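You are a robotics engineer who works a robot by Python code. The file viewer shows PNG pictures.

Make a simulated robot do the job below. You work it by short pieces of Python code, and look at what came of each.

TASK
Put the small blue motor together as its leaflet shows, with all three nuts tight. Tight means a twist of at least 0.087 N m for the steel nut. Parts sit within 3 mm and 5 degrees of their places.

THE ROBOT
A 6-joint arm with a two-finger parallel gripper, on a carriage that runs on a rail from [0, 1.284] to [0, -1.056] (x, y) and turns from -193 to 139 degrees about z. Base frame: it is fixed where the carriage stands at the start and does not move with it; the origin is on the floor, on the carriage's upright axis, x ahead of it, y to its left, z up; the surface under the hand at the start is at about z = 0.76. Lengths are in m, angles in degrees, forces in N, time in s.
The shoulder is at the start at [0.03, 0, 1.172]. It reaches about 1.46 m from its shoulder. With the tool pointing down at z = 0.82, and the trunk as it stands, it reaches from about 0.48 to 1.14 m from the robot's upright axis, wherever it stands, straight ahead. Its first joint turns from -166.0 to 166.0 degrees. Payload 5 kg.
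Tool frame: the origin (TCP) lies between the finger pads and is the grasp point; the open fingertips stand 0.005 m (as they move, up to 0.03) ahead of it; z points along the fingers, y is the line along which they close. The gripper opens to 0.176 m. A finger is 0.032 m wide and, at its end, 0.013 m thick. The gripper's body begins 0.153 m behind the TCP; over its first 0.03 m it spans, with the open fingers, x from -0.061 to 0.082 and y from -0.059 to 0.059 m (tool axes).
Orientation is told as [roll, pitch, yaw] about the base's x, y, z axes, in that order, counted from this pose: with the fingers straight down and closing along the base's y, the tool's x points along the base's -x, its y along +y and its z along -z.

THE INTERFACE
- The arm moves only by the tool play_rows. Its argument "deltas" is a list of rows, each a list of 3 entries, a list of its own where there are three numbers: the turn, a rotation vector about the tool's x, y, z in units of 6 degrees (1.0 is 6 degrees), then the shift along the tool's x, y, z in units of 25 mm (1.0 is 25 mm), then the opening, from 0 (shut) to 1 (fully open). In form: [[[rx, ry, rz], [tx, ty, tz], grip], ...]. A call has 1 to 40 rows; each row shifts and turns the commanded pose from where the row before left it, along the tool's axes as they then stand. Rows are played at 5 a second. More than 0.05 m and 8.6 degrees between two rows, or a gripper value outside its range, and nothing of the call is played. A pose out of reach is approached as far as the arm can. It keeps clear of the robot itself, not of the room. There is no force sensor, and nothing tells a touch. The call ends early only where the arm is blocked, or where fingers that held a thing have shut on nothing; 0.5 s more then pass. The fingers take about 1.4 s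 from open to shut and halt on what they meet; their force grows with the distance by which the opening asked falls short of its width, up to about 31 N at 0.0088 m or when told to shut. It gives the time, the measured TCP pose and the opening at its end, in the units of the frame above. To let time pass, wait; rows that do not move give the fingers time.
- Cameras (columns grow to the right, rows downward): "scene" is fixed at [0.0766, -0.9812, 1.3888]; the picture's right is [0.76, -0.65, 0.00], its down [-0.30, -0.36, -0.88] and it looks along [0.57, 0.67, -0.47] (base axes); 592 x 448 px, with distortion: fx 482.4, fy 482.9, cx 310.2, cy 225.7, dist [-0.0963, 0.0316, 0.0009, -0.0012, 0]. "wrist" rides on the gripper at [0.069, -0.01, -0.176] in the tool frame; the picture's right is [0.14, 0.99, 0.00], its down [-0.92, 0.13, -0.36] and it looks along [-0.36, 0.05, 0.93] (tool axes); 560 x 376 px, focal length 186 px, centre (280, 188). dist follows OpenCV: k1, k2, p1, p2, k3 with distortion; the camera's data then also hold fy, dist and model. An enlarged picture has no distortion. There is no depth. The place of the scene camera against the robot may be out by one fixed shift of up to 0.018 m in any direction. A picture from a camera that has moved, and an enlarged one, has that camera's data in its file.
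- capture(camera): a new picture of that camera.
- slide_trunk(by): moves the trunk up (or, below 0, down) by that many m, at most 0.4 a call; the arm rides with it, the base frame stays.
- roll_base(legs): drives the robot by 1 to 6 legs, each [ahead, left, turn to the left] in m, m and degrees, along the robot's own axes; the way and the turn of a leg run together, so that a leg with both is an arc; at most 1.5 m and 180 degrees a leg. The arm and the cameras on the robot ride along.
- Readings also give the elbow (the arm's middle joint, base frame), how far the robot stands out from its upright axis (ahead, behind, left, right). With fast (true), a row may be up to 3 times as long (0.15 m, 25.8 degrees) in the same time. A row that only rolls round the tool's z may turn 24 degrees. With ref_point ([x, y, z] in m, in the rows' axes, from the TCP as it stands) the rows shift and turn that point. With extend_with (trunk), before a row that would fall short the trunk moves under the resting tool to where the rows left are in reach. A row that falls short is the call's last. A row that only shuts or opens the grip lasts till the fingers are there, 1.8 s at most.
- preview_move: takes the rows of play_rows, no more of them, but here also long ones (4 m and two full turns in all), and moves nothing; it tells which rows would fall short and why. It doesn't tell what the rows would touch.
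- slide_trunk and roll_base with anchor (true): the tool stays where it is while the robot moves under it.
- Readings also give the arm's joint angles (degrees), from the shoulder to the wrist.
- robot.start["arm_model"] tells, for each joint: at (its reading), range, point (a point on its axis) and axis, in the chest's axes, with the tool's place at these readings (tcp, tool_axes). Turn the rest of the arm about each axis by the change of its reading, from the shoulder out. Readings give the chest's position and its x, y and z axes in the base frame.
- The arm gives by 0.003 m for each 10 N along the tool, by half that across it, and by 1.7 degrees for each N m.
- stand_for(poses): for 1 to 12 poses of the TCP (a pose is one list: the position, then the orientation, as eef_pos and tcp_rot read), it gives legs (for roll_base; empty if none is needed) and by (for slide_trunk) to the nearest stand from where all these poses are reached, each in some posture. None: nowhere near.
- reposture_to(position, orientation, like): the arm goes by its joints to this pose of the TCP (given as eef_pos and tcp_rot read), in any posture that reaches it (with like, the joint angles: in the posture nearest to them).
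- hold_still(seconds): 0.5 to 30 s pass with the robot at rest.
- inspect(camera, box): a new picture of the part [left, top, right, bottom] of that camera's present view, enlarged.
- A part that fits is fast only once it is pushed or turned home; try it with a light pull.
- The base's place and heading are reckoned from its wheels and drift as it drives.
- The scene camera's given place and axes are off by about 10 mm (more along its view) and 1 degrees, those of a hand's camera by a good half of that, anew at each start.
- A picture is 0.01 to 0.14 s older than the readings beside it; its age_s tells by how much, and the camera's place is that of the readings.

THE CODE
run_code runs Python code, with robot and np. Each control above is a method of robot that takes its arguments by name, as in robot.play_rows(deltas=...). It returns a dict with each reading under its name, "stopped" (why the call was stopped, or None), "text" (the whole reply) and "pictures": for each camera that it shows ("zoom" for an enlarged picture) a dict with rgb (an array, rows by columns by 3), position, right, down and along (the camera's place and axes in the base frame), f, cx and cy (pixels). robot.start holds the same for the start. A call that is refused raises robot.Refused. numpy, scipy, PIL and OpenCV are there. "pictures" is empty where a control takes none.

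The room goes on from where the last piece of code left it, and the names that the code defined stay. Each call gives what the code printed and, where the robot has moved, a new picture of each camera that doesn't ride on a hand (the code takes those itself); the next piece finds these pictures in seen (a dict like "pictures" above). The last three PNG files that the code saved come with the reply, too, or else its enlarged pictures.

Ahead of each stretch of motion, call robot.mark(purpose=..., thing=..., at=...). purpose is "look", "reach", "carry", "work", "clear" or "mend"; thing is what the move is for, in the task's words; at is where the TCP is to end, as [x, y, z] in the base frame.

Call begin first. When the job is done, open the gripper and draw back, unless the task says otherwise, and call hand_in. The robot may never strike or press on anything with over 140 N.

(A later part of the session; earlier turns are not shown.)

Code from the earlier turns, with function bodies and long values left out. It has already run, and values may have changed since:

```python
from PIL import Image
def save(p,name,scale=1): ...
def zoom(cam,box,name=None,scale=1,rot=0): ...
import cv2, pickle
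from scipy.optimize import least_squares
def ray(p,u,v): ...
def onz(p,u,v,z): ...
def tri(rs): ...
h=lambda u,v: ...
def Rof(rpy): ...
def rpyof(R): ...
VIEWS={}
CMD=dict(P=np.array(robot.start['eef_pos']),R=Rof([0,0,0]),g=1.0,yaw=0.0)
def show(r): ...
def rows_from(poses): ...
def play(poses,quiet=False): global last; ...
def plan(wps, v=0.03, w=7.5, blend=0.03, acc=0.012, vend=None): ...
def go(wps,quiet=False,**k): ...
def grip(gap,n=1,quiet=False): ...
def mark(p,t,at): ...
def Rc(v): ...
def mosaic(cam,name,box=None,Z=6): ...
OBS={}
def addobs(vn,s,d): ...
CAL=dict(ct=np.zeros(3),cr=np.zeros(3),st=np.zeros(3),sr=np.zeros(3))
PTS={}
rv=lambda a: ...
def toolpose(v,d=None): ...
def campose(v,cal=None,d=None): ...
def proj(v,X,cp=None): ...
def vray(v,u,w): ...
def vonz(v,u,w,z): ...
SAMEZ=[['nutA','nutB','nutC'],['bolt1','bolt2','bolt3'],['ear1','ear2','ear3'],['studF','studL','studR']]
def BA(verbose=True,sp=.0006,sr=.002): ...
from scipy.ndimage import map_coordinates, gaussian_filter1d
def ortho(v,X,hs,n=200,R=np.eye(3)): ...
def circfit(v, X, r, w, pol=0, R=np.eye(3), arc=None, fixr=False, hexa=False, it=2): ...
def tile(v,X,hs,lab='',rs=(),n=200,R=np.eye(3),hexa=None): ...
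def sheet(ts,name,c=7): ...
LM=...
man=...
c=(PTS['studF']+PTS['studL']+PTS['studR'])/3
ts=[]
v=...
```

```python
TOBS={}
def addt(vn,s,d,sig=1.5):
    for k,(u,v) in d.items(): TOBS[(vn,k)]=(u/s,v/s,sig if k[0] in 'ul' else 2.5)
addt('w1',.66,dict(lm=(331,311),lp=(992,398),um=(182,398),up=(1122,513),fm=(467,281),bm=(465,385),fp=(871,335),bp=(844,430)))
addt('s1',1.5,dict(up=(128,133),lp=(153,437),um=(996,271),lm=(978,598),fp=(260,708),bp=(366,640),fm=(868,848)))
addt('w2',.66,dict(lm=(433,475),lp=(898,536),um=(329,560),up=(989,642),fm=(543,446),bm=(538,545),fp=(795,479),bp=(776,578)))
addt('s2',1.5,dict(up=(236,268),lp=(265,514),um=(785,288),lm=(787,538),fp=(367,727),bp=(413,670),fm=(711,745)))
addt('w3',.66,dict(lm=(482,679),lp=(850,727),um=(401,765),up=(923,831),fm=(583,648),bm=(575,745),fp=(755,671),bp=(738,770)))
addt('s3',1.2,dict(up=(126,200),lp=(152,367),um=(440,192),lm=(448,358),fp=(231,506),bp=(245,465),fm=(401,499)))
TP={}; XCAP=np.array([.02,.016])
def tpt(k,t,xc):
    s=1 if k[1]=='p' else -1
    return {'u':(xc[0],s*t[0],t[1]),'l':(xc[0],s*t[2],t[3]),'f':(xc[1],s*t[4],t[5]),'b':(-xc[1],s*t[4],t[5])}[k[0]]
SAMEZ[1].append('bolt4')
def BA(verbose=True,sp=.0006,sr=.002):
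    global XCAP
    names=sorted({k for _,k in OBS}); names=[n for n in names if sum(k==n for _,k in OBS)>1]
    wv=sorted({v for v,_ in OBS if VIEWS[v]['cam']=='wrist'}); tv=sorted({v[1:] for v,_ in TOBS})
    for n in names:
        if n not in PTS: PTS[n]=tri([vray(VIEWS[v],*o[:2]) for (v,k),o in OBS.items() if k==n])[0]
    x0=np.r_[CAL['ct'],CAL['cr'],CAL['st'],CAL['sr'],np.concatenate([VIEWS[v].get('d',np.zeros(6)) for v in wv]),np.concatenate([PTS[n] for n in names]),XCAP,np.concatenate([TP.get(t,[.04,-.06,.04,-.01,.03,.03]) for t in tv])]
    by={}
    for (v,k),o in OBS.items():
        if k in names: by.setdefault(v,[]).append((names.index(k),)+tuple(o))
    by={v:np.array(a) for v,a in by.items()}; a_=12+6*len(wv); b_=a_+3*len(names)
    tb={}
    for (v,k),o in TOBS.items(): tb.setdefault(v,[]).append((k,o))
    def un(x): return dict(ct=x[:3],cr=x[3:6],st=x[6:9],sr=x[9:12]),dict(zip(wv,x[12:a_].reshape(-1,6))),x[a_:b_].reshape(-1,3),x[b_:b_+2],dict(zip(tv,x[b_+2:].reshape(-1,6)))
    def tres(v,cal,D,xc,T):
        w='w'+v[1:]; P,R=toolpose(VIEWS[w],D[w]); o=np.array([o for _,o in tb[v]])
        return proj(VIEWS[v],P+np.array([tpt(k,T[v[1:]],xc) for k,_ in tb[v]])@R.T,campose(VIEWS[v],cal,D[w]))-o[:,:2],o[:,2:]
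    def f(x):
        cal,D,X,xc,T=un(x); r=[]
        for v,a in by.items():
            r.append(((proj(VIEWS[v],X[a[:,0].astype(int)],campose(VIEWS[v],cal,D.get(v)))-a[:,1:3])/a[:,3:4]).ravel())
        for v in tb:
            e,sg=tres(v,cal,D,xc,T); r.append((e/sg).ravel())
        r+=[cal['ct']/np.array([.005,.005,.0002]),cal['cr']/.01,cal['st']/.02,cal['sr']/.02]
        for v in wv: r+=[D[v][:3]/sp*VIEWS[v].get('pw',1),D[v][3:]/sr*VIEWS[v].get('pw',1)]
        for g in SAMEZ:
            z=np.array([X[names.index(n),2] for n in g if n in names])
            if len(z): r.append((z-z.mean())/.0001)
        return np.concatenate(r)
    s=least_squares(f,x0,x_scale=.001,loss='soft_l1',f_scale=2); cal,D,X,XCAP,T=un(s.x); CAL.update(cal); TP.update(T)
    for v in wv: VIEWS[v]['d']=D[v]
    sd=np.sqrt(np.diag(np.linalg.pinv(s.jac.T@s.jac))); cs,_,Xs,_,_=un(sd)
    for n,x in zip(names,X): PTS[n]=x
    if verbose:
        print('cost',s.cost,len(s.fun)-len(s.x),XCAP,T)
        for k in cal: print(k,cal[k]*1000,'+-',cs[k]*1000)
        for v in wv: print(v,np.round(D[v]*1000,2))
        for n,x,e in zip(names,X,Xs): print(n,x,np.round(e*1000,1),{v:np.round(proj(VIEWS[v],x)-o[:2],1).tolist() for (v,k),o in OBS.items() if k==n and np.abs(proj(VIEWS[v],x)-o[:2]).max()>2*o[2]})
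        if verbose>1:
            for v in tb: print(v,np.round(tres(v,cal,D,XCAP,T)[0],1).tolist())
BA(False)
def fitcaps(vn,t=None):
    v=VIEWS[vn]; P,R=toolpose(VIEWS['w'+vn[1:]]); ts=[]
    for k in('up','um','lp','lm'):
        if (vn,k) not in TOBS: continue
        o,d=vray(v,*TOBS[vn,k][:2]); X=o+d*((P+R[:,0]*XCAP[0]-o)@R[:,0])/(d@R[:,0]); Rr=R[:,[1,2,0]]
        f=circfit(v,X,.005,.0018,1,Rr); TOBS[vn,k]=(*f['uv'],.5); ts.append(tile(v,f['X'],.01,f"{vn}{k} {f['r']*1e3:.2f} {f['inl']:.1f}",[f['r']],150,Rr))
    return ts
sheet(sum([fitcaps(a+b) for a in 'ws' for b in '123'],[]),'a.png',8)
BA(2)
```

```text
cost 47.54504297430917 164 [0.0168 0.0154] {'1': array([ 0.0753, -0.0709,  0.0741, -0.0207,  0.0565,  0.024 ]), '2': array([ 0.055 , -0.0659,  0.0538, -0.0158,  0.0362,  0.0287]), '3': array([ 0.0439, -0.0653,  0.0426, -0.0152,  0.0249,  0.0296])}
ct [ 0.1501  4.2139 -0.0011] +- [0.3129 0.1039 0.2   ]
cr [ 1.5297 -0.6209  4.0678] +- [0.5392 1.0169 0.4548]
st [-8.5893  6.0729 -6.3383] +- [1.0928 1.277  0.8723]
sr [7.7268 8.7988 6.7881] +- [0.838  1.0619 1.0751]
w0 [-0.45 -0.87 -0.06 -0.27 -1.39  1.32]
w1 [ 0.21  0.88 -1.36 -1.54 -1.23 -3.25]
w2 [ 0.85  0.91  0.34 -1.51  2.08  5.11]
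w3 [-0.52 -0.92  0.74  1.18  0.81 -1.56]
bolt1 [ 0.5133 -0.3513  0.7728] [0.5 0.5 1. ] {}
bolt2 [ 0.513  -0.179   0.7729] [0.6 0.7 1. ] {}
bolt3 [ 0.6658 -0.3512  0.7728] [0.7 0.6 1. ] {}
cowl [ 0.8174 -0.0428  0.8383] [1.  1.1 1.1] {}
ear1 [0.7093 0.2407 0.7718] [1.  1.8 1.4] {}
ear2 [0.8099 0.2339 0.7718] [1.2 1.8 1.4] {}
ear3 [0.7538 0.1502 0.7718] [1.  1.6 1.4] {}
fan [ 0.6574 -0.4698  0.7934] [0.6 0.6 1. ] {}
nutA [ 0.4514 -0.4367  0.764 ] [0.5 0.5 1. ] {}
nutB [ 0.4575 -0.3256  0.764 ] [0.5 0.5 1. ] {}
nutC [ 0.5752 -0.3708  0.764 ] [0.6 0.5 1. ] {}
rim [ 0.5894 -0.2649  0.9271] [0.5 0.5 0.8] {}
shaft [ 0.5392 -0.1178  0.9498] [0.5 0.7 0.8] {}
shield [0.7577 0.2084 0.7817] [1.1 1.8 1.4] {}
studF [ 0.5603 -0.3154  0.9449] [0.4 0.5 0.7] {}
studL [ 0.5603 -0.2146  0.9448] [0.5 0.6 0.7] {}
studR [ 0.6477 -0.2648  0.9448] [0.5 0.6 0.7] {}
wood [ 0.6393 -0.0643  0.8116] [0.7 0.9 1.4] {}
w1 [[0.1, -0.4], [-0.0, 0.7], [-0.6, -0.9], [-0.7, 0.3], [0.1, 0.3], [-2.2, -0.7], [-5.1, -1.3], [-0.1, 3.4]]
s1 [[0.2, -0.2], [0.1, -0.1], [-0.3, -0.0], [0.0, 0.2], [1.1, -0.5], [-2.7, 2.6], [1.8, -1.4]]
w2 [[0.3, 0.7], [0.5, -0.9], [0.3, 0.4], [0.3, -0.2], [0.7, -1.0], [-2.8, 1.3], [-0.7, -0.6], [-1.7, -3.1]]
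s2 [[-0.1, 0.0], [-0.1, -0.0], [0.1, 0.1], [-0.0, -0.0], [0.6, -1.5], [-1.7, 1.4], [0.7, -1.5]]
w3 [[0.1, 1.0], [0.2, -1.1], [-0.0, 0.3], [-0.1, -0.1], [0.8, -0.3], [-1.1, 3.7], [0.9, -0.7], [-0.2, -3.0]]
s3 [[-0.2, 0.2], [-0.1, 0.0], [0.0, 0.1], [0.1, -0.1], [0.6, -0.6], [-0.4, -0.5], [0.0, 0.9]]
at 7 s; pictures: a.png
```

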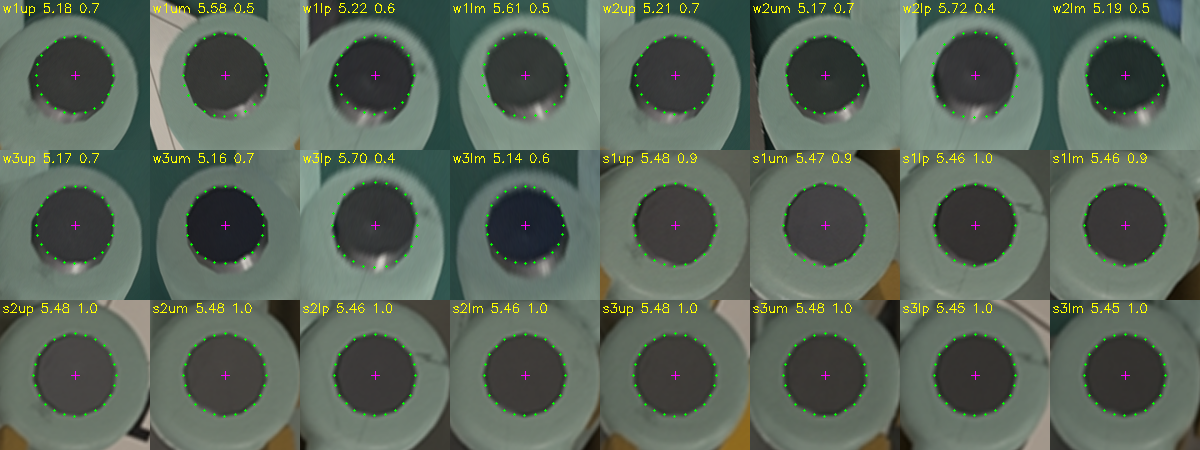

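```python
def side(v,X,hs,n=900,step=.005,name=None):
    # view on the upright plane through X that faces the camera, with a mm grid
    o,_=campose(v); d=np.array(X)-o; d[2]=0; d/=np.linalg.norm(d); R=np.array([[d[1],-d[0],0],[0,0,1],-d]).T
    im=np.ascontiguousarray(ortho(v,X,hs,n,R))
    for z in np.arange(np.ceil((X[2]-hs)/step),(X[2]+hs)/step)*step:
        y=int(round(n/2-(z-X[2])/hs*n/2)); cv2.line(im,(0,y),(14,y),(255,255,0),1); cv2.line(im,(n//2-3,y),(n//2+3,y),(255,0,255),1); cv2.putText(im,f'{z*1e3:.0f}',(16,y+4),0,.4,(255,255,0),1)
    for x in np.arange(np.ceil(-hs/step),hs/step)*step:
        u=int(round(n/2+x/hs*n/2)); cv2.line(im,(u,n-10),(u,n),(255,255,0),1); cv2.putText(im,f'{x*1e3:.0f}',(u-8,n-14),0,.35,(255,255,0),1)
    if name: Image.fromarray(im).save(name)
    return im
MC=(PTS['studF']+PTS['studL']+PTS['studR'])/3; print(MC,PTS['rim'])
side(VIEWS['s0'],np.r_[PTS['shaft'][:2],.855],.1,1000,.01,'a.png')
sheet([tile(VIEWS[n],np.r_[MC[:2],z],.035,f'{n} {z}',rs,450) for n in('w2','w3') for z,rs in((.89,[.0285]),(.83,[.0175,.0285]),(.81,[.0175]))],'b.png',3)
side(VIEWS['s0'],np.r_[MC[:2],.855],.1,1000,.01,'c.png')
```

```text
[ 0.5894 -0.2649  0.9448] [ 0.5894 -0.2649  0.9271]
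at 7 s; pictures: a.png, b.png, c.png
```

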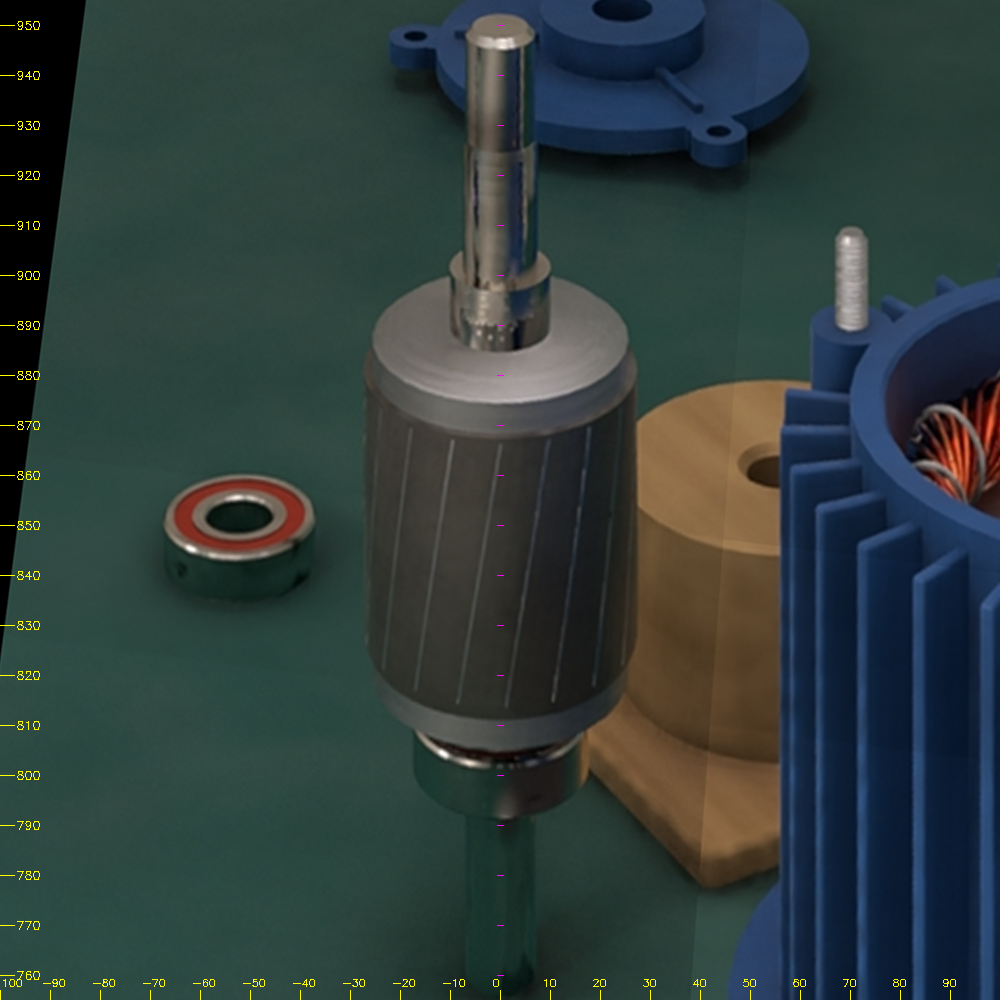

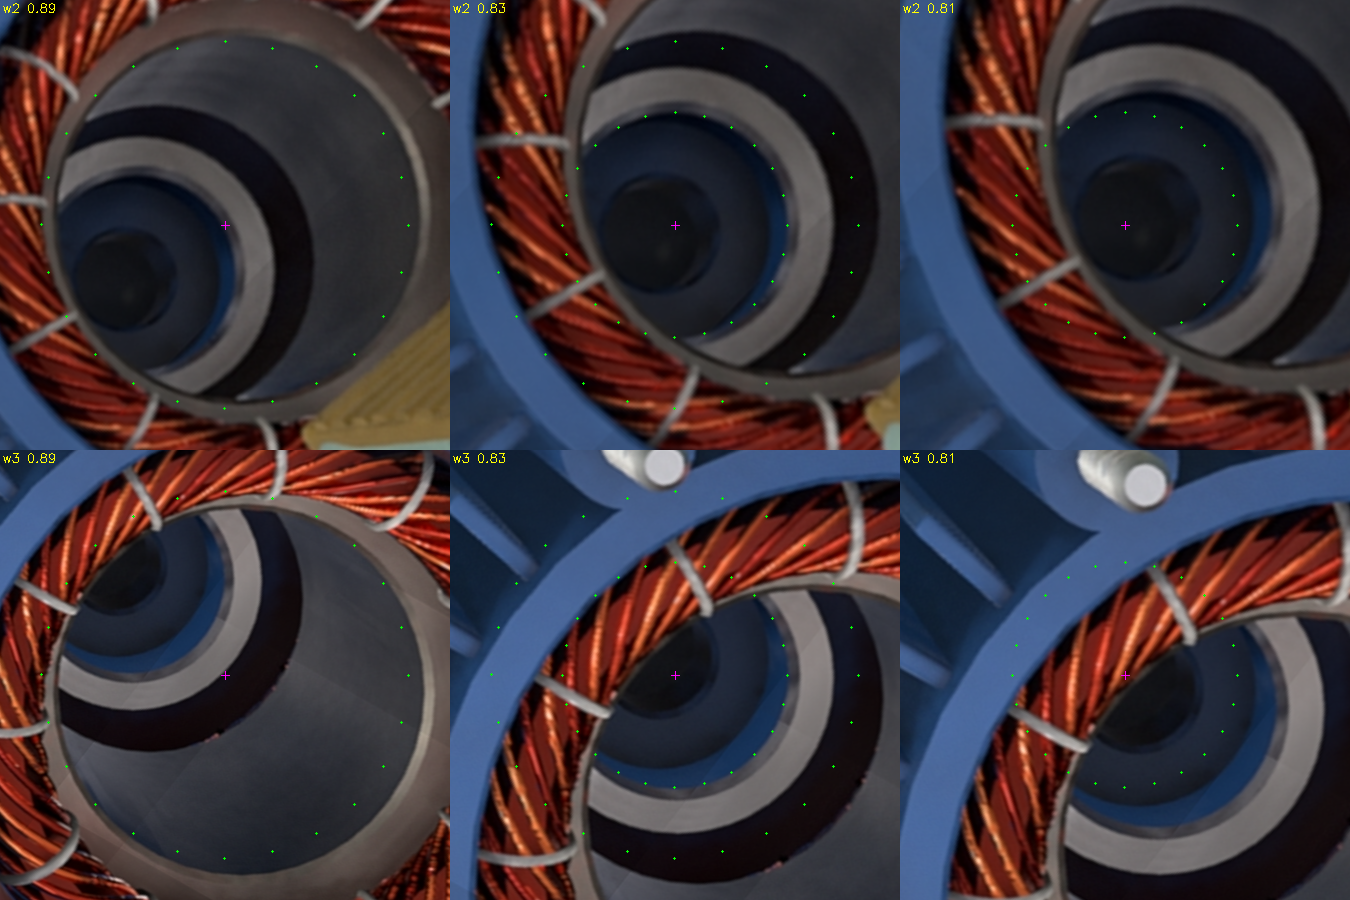

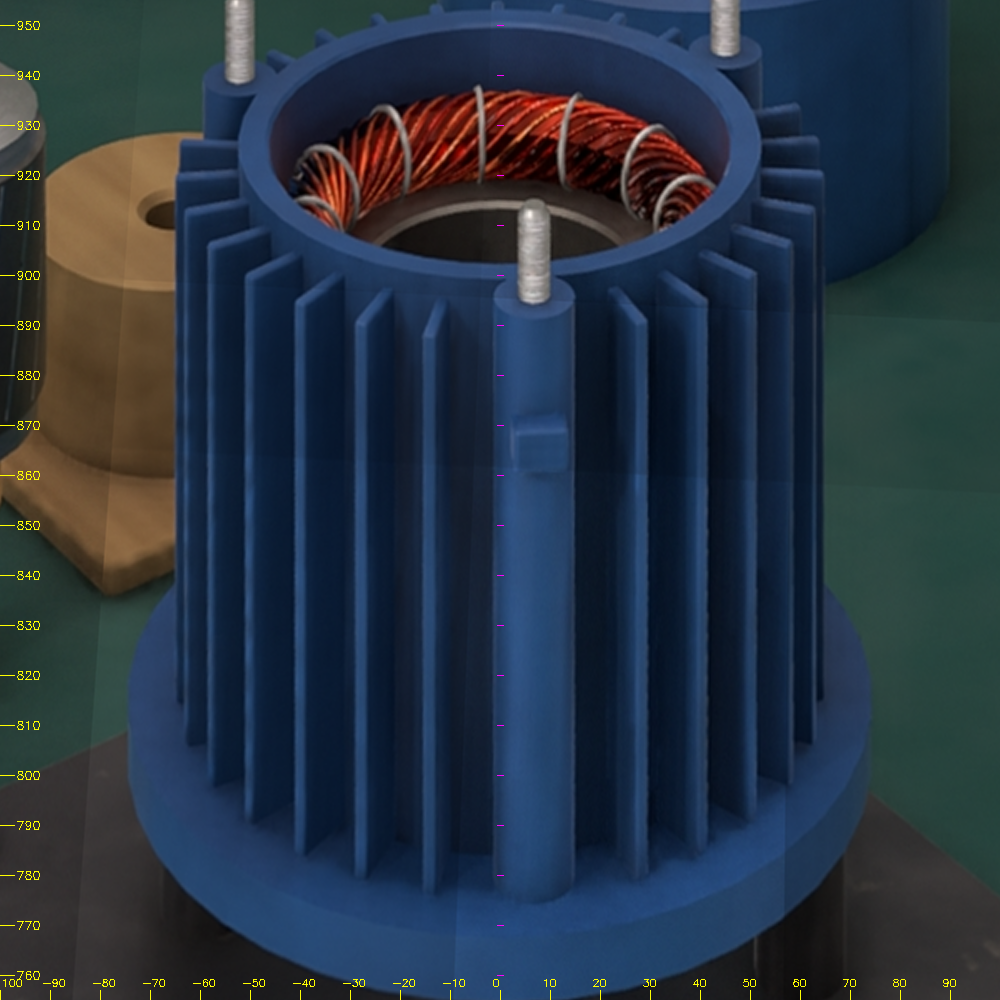

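```python
def locate(vn,keys=None,name=None,upd=True):
    # fit landmarks in a wrist view, then its pose
    v=VIEWS[vn]; ts=[]; got={}
    for rep in range(2):
        got={};ts=[]
        for k in keys:
            uv=proj(v,PTS[k])
            if not(0<uv[0]<v['rgb'].shape[1] and 0<uv[1]<v['rgb'].shape[0]): continue
            r,w,pol=LM[k]; f=circfit(v,PTS[k],r,w*(1.3 if rep==0 else 1),pol)
            ok=f['inl']>.45 and abs(f['r']-r)<.0003+.006*r
            ts.append(tile(v,f['X'],r*1.2+.004,f"{k} {f['r']*1e3:.2f} {f['inl']:.1f} {'' if ok else 'BAD'}",[f['r']],n=180))
            if ok: got[k]=f['uv']
        X=np.array([PTS[k] for k in got]); U=np.array(list(got.values()))
        s=least_squares(lambda d:np.r_[((proj(v,X,campose(v,None,d))-U)/.5).ravel(),d[:3]/np.array([.001,.001,.003]),d[3:]/.003],np.zeros(6),x_scale=.001,loss='soft_l1',f_scale=2); v['d']=s.x
    print(vn,'d',np.round(s.x*1000,2),dict(zip(got,np.round(np.abs(s.fun[:-6].reshape(-1,2)).max(1)*.5,1).tolist())))
    if upd:
        for k in got: OBS[vn,k]=(*got[k],.5)
    if name: sheet(ts,name,7)
LM['cowl']=(.0545,.0015,1); LM['rim']=(.0462,.002,0); LM['shield']=(.0084,.002,1)
for k in 'FLR': LM['stud'+k]=(.002,.0008,-1)
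mark('reach','rotor',[.5394,-.1175,.935])
r=go([([.5394,-.1175,.935],53,.03)],v=.02)
v=mosaic('wrist','w4',[60,0,400,330]); save(v,'a.png',.6)
locate('w4',['rim','shield','ear1','ear2','ear3','nutB','wood'],'c.png')
v=mosaic('scene','s4',[180,150,280,280]); save(v,'b.png',1.2)
P,R=toolpose(VIEWS['w4']); print(R.T@(PTS['shaft']-P))
```

```text
t 8.9 pos [0.5397, -0.1195, 0.9343] rot [-0.1, 0.3, 52.8] gap 0.029 q [13.0, 30.0, 0.0, 135.7, -1.0, 14.3, -64.8] stopped None | err mm [ 0.3 -2.  -0.7]
w4 d [-0.61 -1.15 -0.15 -2.05  0.57 -2.17] {'rim': 0.0, 'shield': 0.2, 'ear1': 0.2, 'ear2': 0.1, 'ear3': 0.1, 'nutB': 0.0}
[-0.0009  0.0001 -0.015 ]
at 9 s; pictures: scene, a.png, c.png, b.png
```

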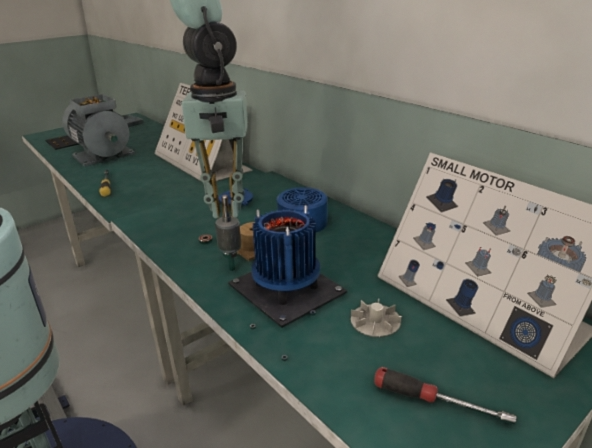

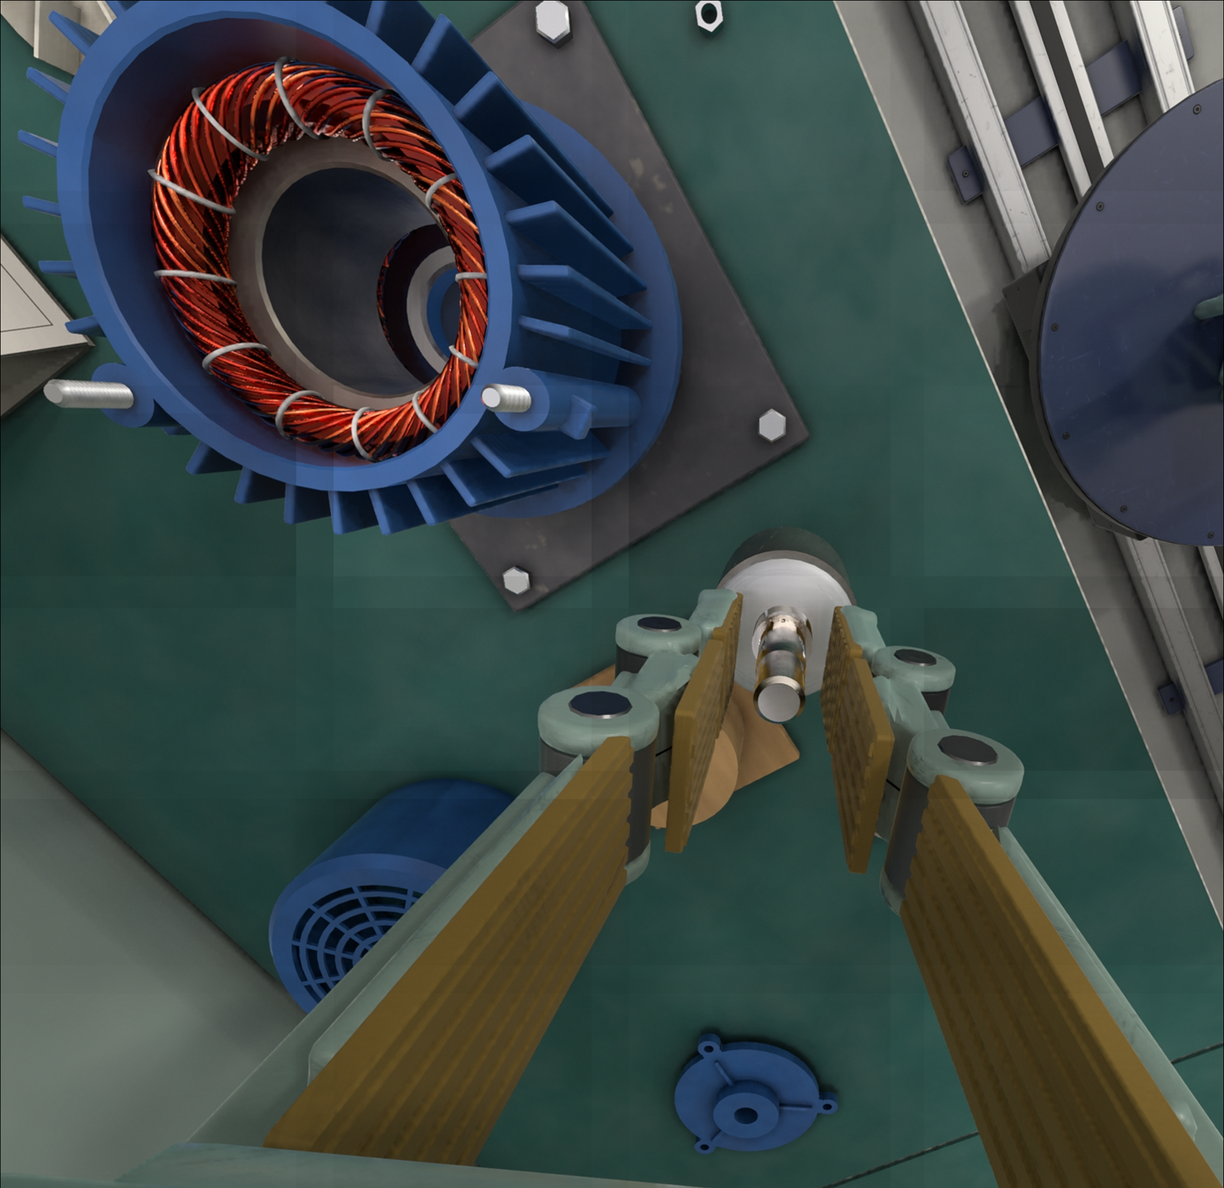

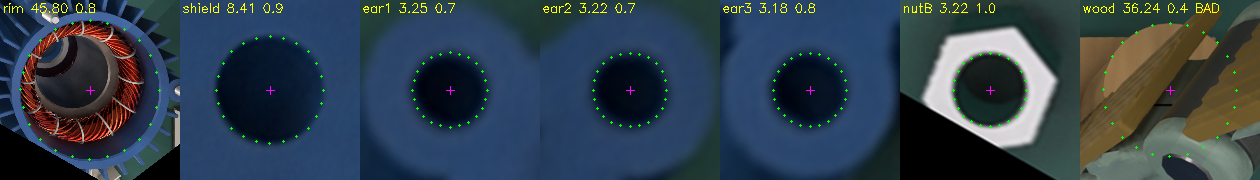

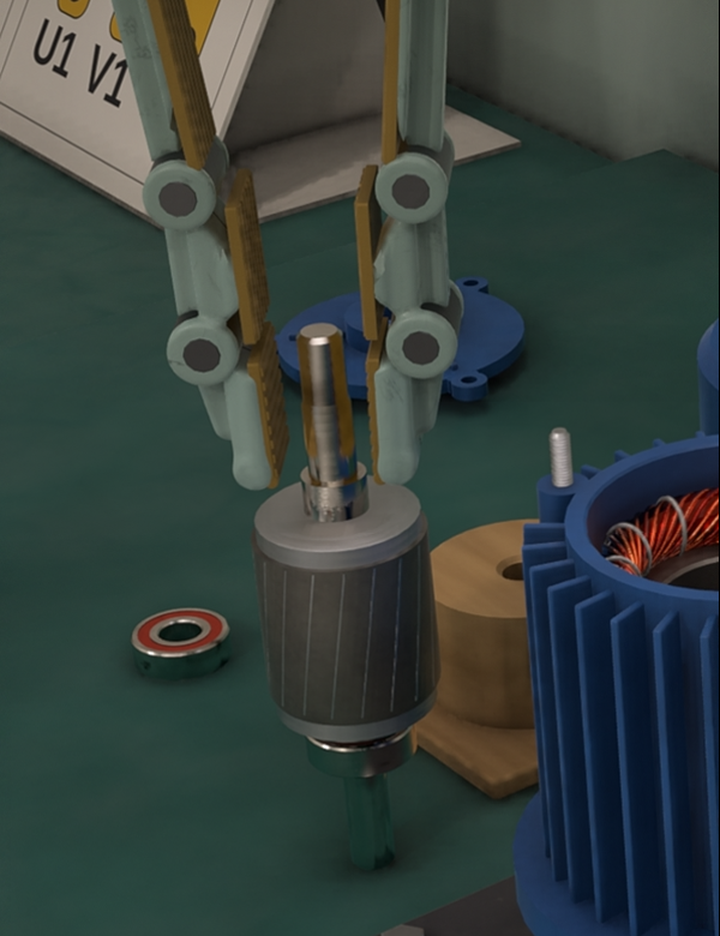

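```python
r=grip(0)
if .009<r['finger_gap']<.018:
    mark('carry','rotor',[MC[0],MC[1],.951])
    r=go([([.5394,-.1175,1.155],53,0),([MC[0]-.0005,MC[1]-.0007,1.155],53,0),([MC[0]-.0005,MC[1]-.0007,1.125],53,0)],v=.03,blend=.04,acc=.008)
    v=mosaic('wrist','w5',[130,30,430,320]); save(v,'a.png',.6)
    locate('w5',['shield','ear1','ear2','ear3','nutA','nutB','nutC','fan','wood','cowl','studF','studL'],'c.png')
    v=mosaic('scene','s5',[235,60,330,240]); side(v,np.r_[MC[:2],1.04],.13,1000,.01,'b.png')
```

```text
t 9.5 pos [0.5397, -0.1195, 0.9342] rot [0.0, 0.3, 52.8] gap 0.0149 q [13.0, 30.0, 0.0, 135.7, -0.9, 14.4, -64.9] stopped None | err mm [ 0.3 -2.  -0.8]
t 13.4 pos [0.589, -0.2656, 1.1244] rot [0.0, 0.1, 52.8] gap 0.0145 q [25.4, 19.9, 0.0, 116.5, -0.1, 43.7, -78.3] stopped None | err mm [ 0.1  0.  -0.6]
w5 d [-0.21 -0.47  0.69  1.52  1.47 -0.38] {'shield': 0.1, 'ear2': 0.1, 'ear3': 0.1, 'nutA': 0.1, 'nutB': 0.1, 'nutC': 0.2, 'fan': 0.2, 'cowl': 0.0, 'studF': 0.2, 'studL': 0.2}
at 13 s; pictures: scene, a.png, c.png, b.png
```

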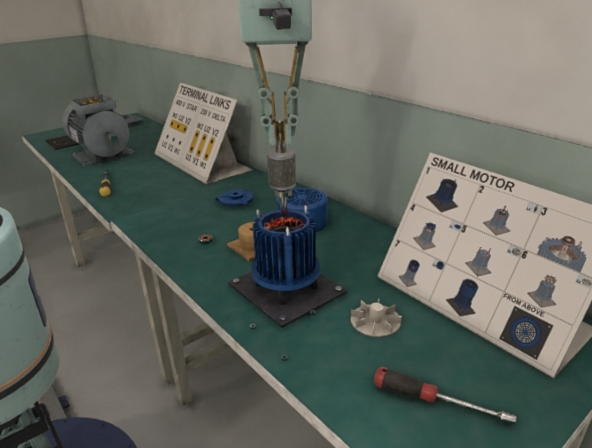

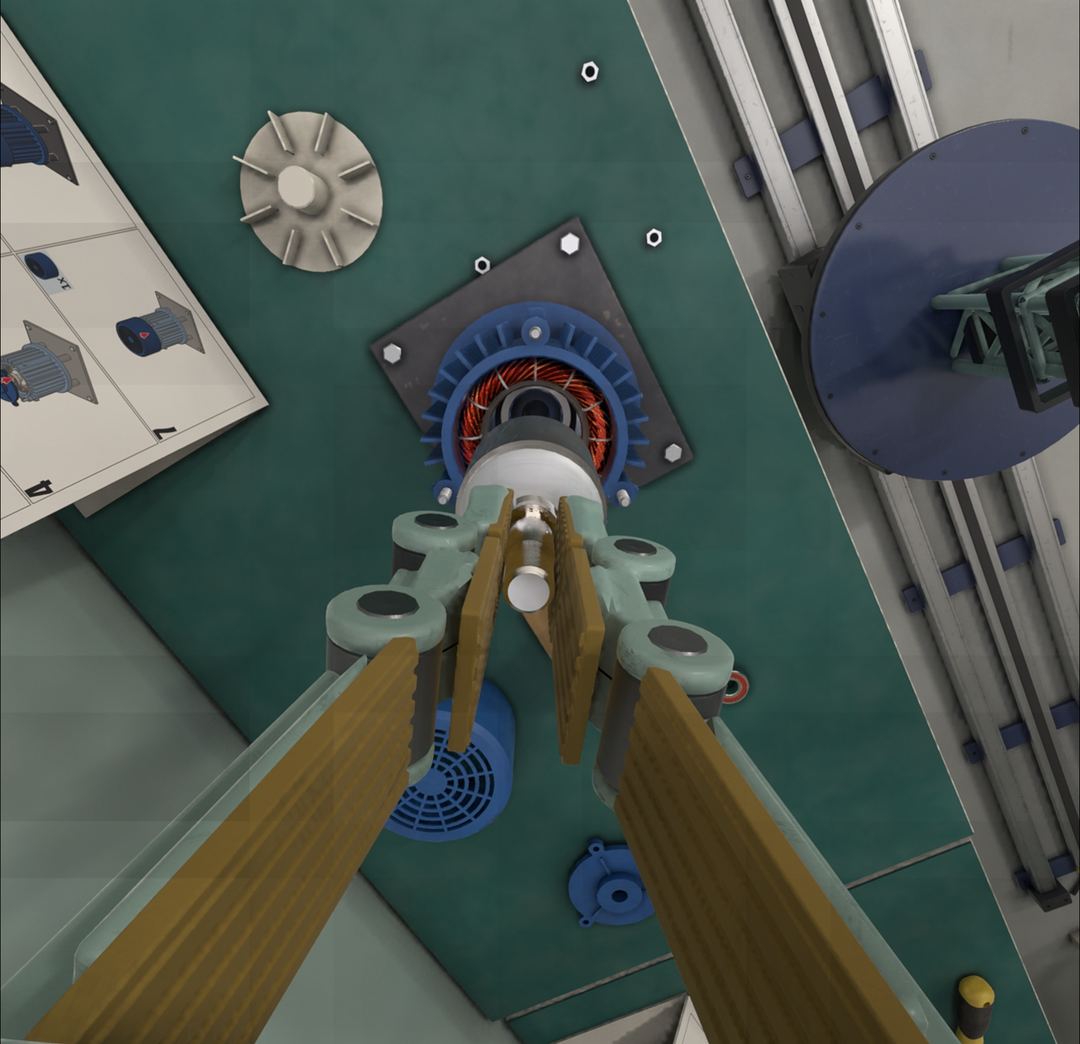

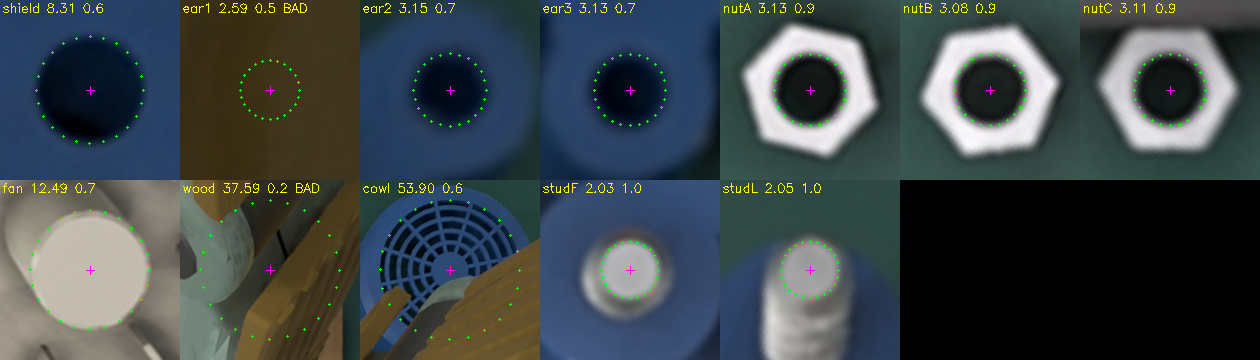

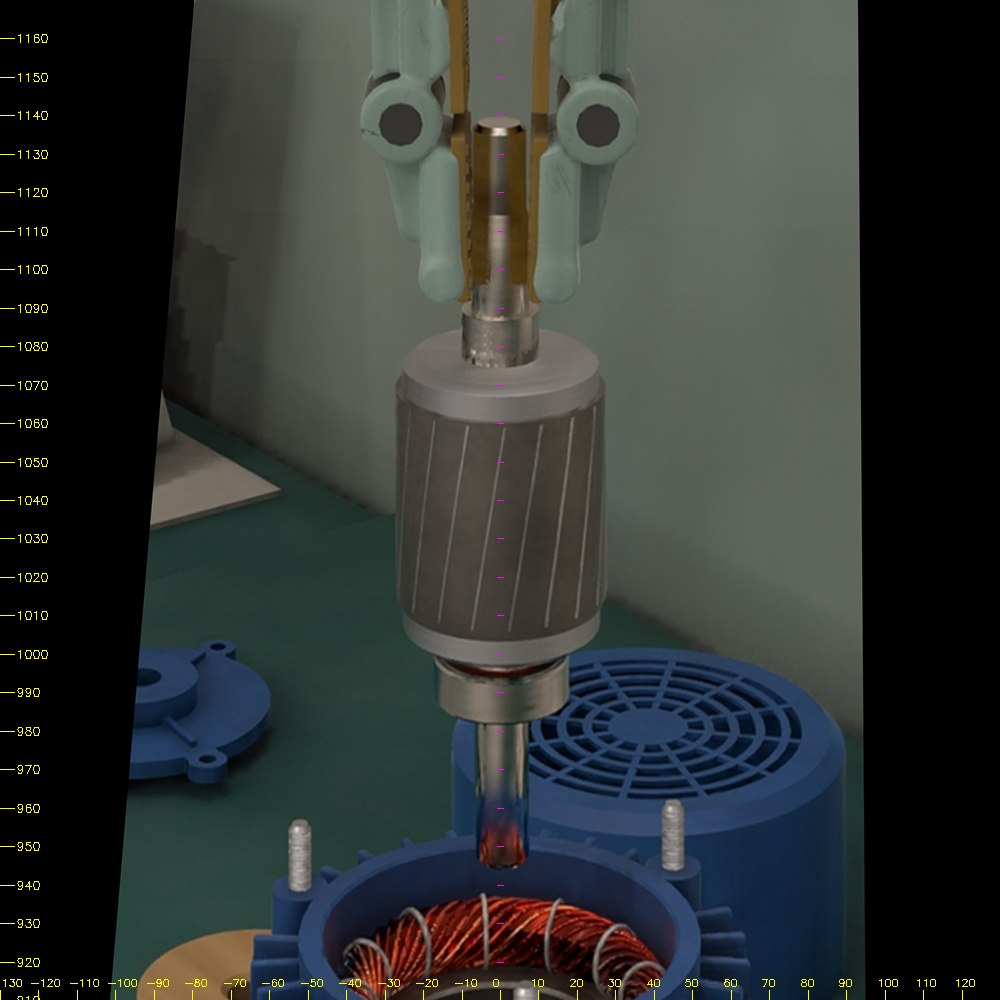

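```python
def both(n,X,r,w,pw=0,ps=0,aw=None,as_=None,name=None,fixr=False):
    a=circfit(VIEWS['w'+n],X,r,w,pw,arc=aw,fixr=fixr); b=circfit(VIEWS['s'+n],X,r,w,ps,arc=as_,fixr=fixr)
    Y,e=tri([vray(VIEWS['w'+n],*a['uv']),vray(VIEWS['s'+n],*b['uv'])])
    print(Y,'off axis mm',np.round(1000*(Y-MC)[:2],2),'miss',float(e[0]),'r',round(a['r']*1e3,2),round(b['r']*1e3,2),'inl',round(a['inl'],2),round(b['inl'],2))
    return Y,[tile(VIEWS[c+n],f['X'],r*1.3+.003,c+n,[f['r']],300) for c,f in(('w',a),('s',b))]
Y1,t1=both('5',np.r_[MC[:2],1.138],.0056,.001)
Y2,t2=both('5',np.r_[MC[:2],1.0762],.0255,.0012,aw=[(185,285)],as_=[(140,330)])
sheet(t1+t2,'a.png',4)
```

```text
[ 0.5893 -0.265   1.1382] off axis mm [-0.18 -0.02] miss 0.04 r 5.54 5.48 inl 0.99 0.62
[ 0.5891 -0.2656  1.0761] off axis mm [-0.39 -0.62] miss 0.04 r 25.47 25.56 inl 0.91 0.73
at 13 s; pictures: a.png
```

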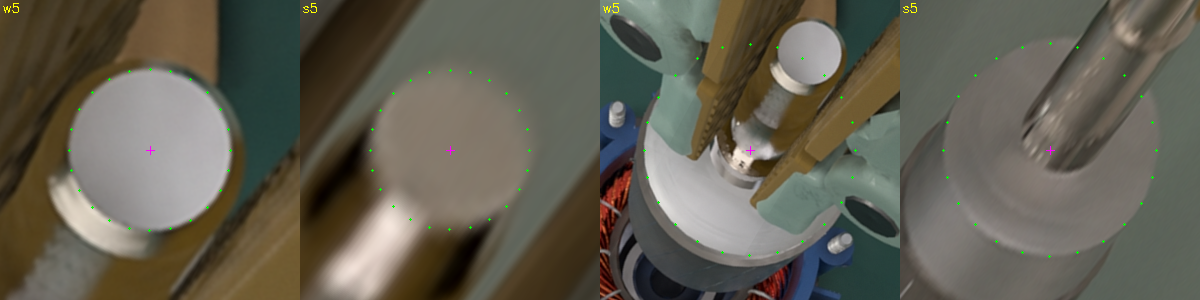

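```python
xy=CMD['P'][:2]+np.array([.0004,.0009])
r=go([(np.r_[xy,1.05],53,0),(np.r_[xy,.972],53,0)],v=.012,acc=.004)
v=mosaic('wrist','w6',[130,0,430,330]); save(v,'a.png',.6)
locate('w6',['shield','ear2','ear3','nutB','nutC','fan','studF','studL','studR'])
v=mosaic('scene','s6',[235,150,330,240]); side(v,np.r_[MC[:2],.95],.07,800,.005,'b.png')
Y1,t1=both('6',np.r_[MC[:2],.984],.0056,.0015); sheet(t1,'c.png',2)
```

```text
t 17.0 pos [0.5894, -0.2644, 0.9698] rot [0.0, 0.0, 52.8] gap 0.0145 q [25.3, 31.0, 0.0, 123.0, 0.0, 26.2, -78.2] stopped None | err mm [ 0.1  0.3 -2.2]
w6 d [ 0.05 -0.24 -1.11  1.39  1.89 -0.38] {'shield': 0.2, 'ear2': 0.2, 'ear3': 0.3, 'nutB': 0.7, 'nutC': 0.1, 'fan': 0.9, 'studF': 1.3, 'studR': 2.9}
[ 0.59   -0.2635  0.9823] off axis mm [0.56 1.44] miss 0.11 r 5.51 5.51 inl 1.0 0.84
at 17 s; pictures: scene, a.png, b.png, c.png
```

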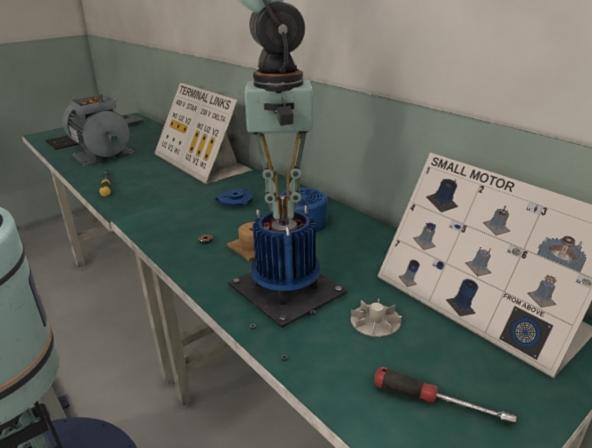

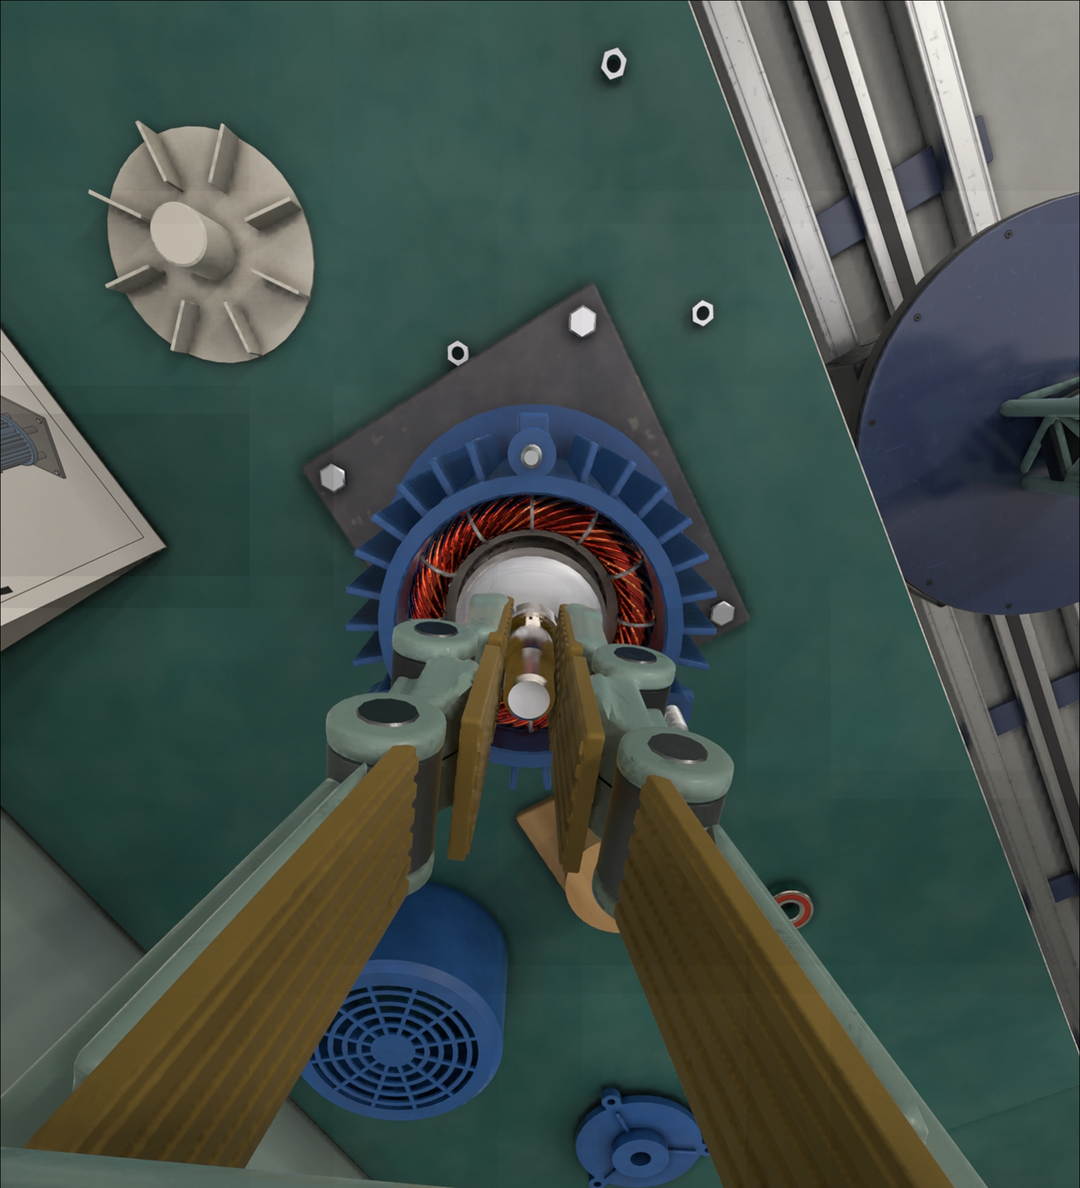

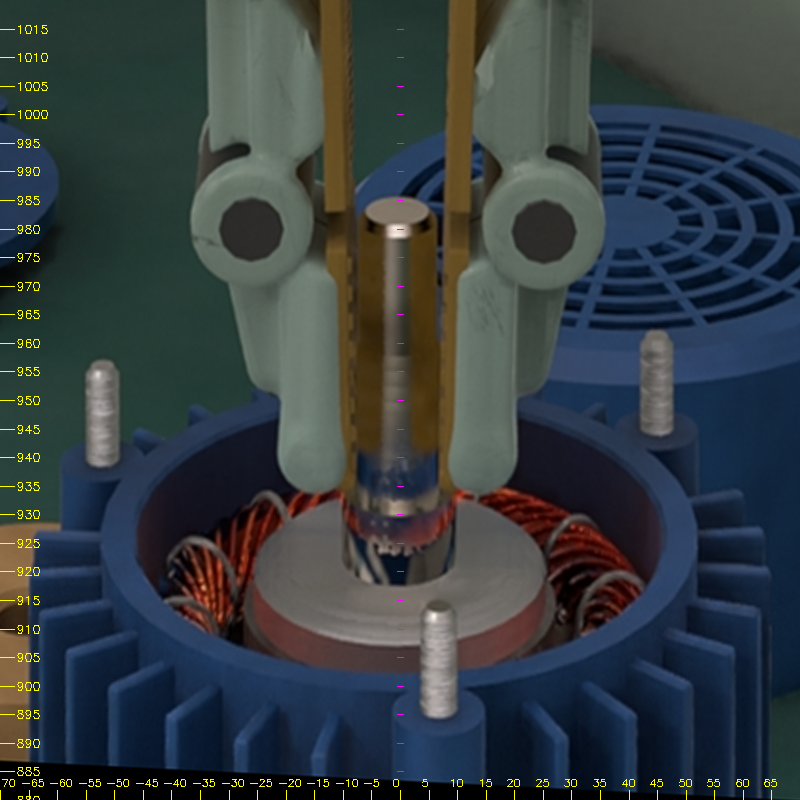

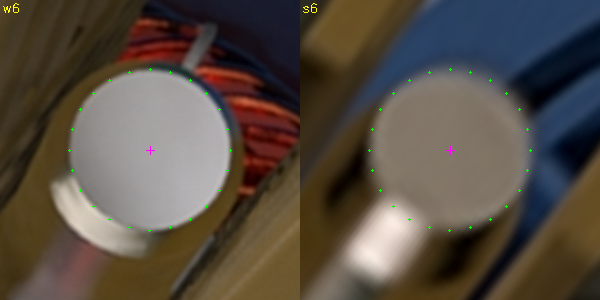

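```python
OBS.pop(('w6','studR'),None)
xy=xy-np.array([.0005,.0012])
mark('work','rotor',np.r_[xy,.95])
r=go([(np.r_[xy,.968],53,0),(np.r_[xy,.950],53,0)],v=.004,acc=.003)
v=mosaic('wrist','w7',[130,0,430,330])
locate('w7',['shield','ear2','ear3','nutA','nutB','nutC','fan','studF','cowl'])
v=mosaic('scene','s7',[235,150,330,240]); side(v,np.r_[MC[:2],.95],.07,800,.005,'b.png')
Y1,t1=both('7',np.r_[MC[:2],.966],.0056,.0015); sheet(t1,'c.png',2)
```

```text
t 18.5 pos [0.591, -0.2659, 0.9546] rot [-0.1, 0.0, 52.8] gap 0.0145 q [25.5, 32.3, 0.0, 123.3, 0.1, 24.5, -78.4] stopped None | err mm [2.2 0.  4.6]
w7 d [ 0.03 -0.41  5.86  2.19 -1.21 -0.3 ] {'shield': 0.1, 'ear3': 0.1, 'nutA': 0.1, 'nutB': 0.2, 'nutC': 0.2, 'fan': 0.4, 'studF': 0.1, 'cowl': 0.2}
[ 0.59   -0.2647  0.9651] off axis mm [0.59 0.26] miss 0.05 r 5.62 5.45 inl 1.0 0.39
at 19 s; pictures: scene, b.png, c.png
```

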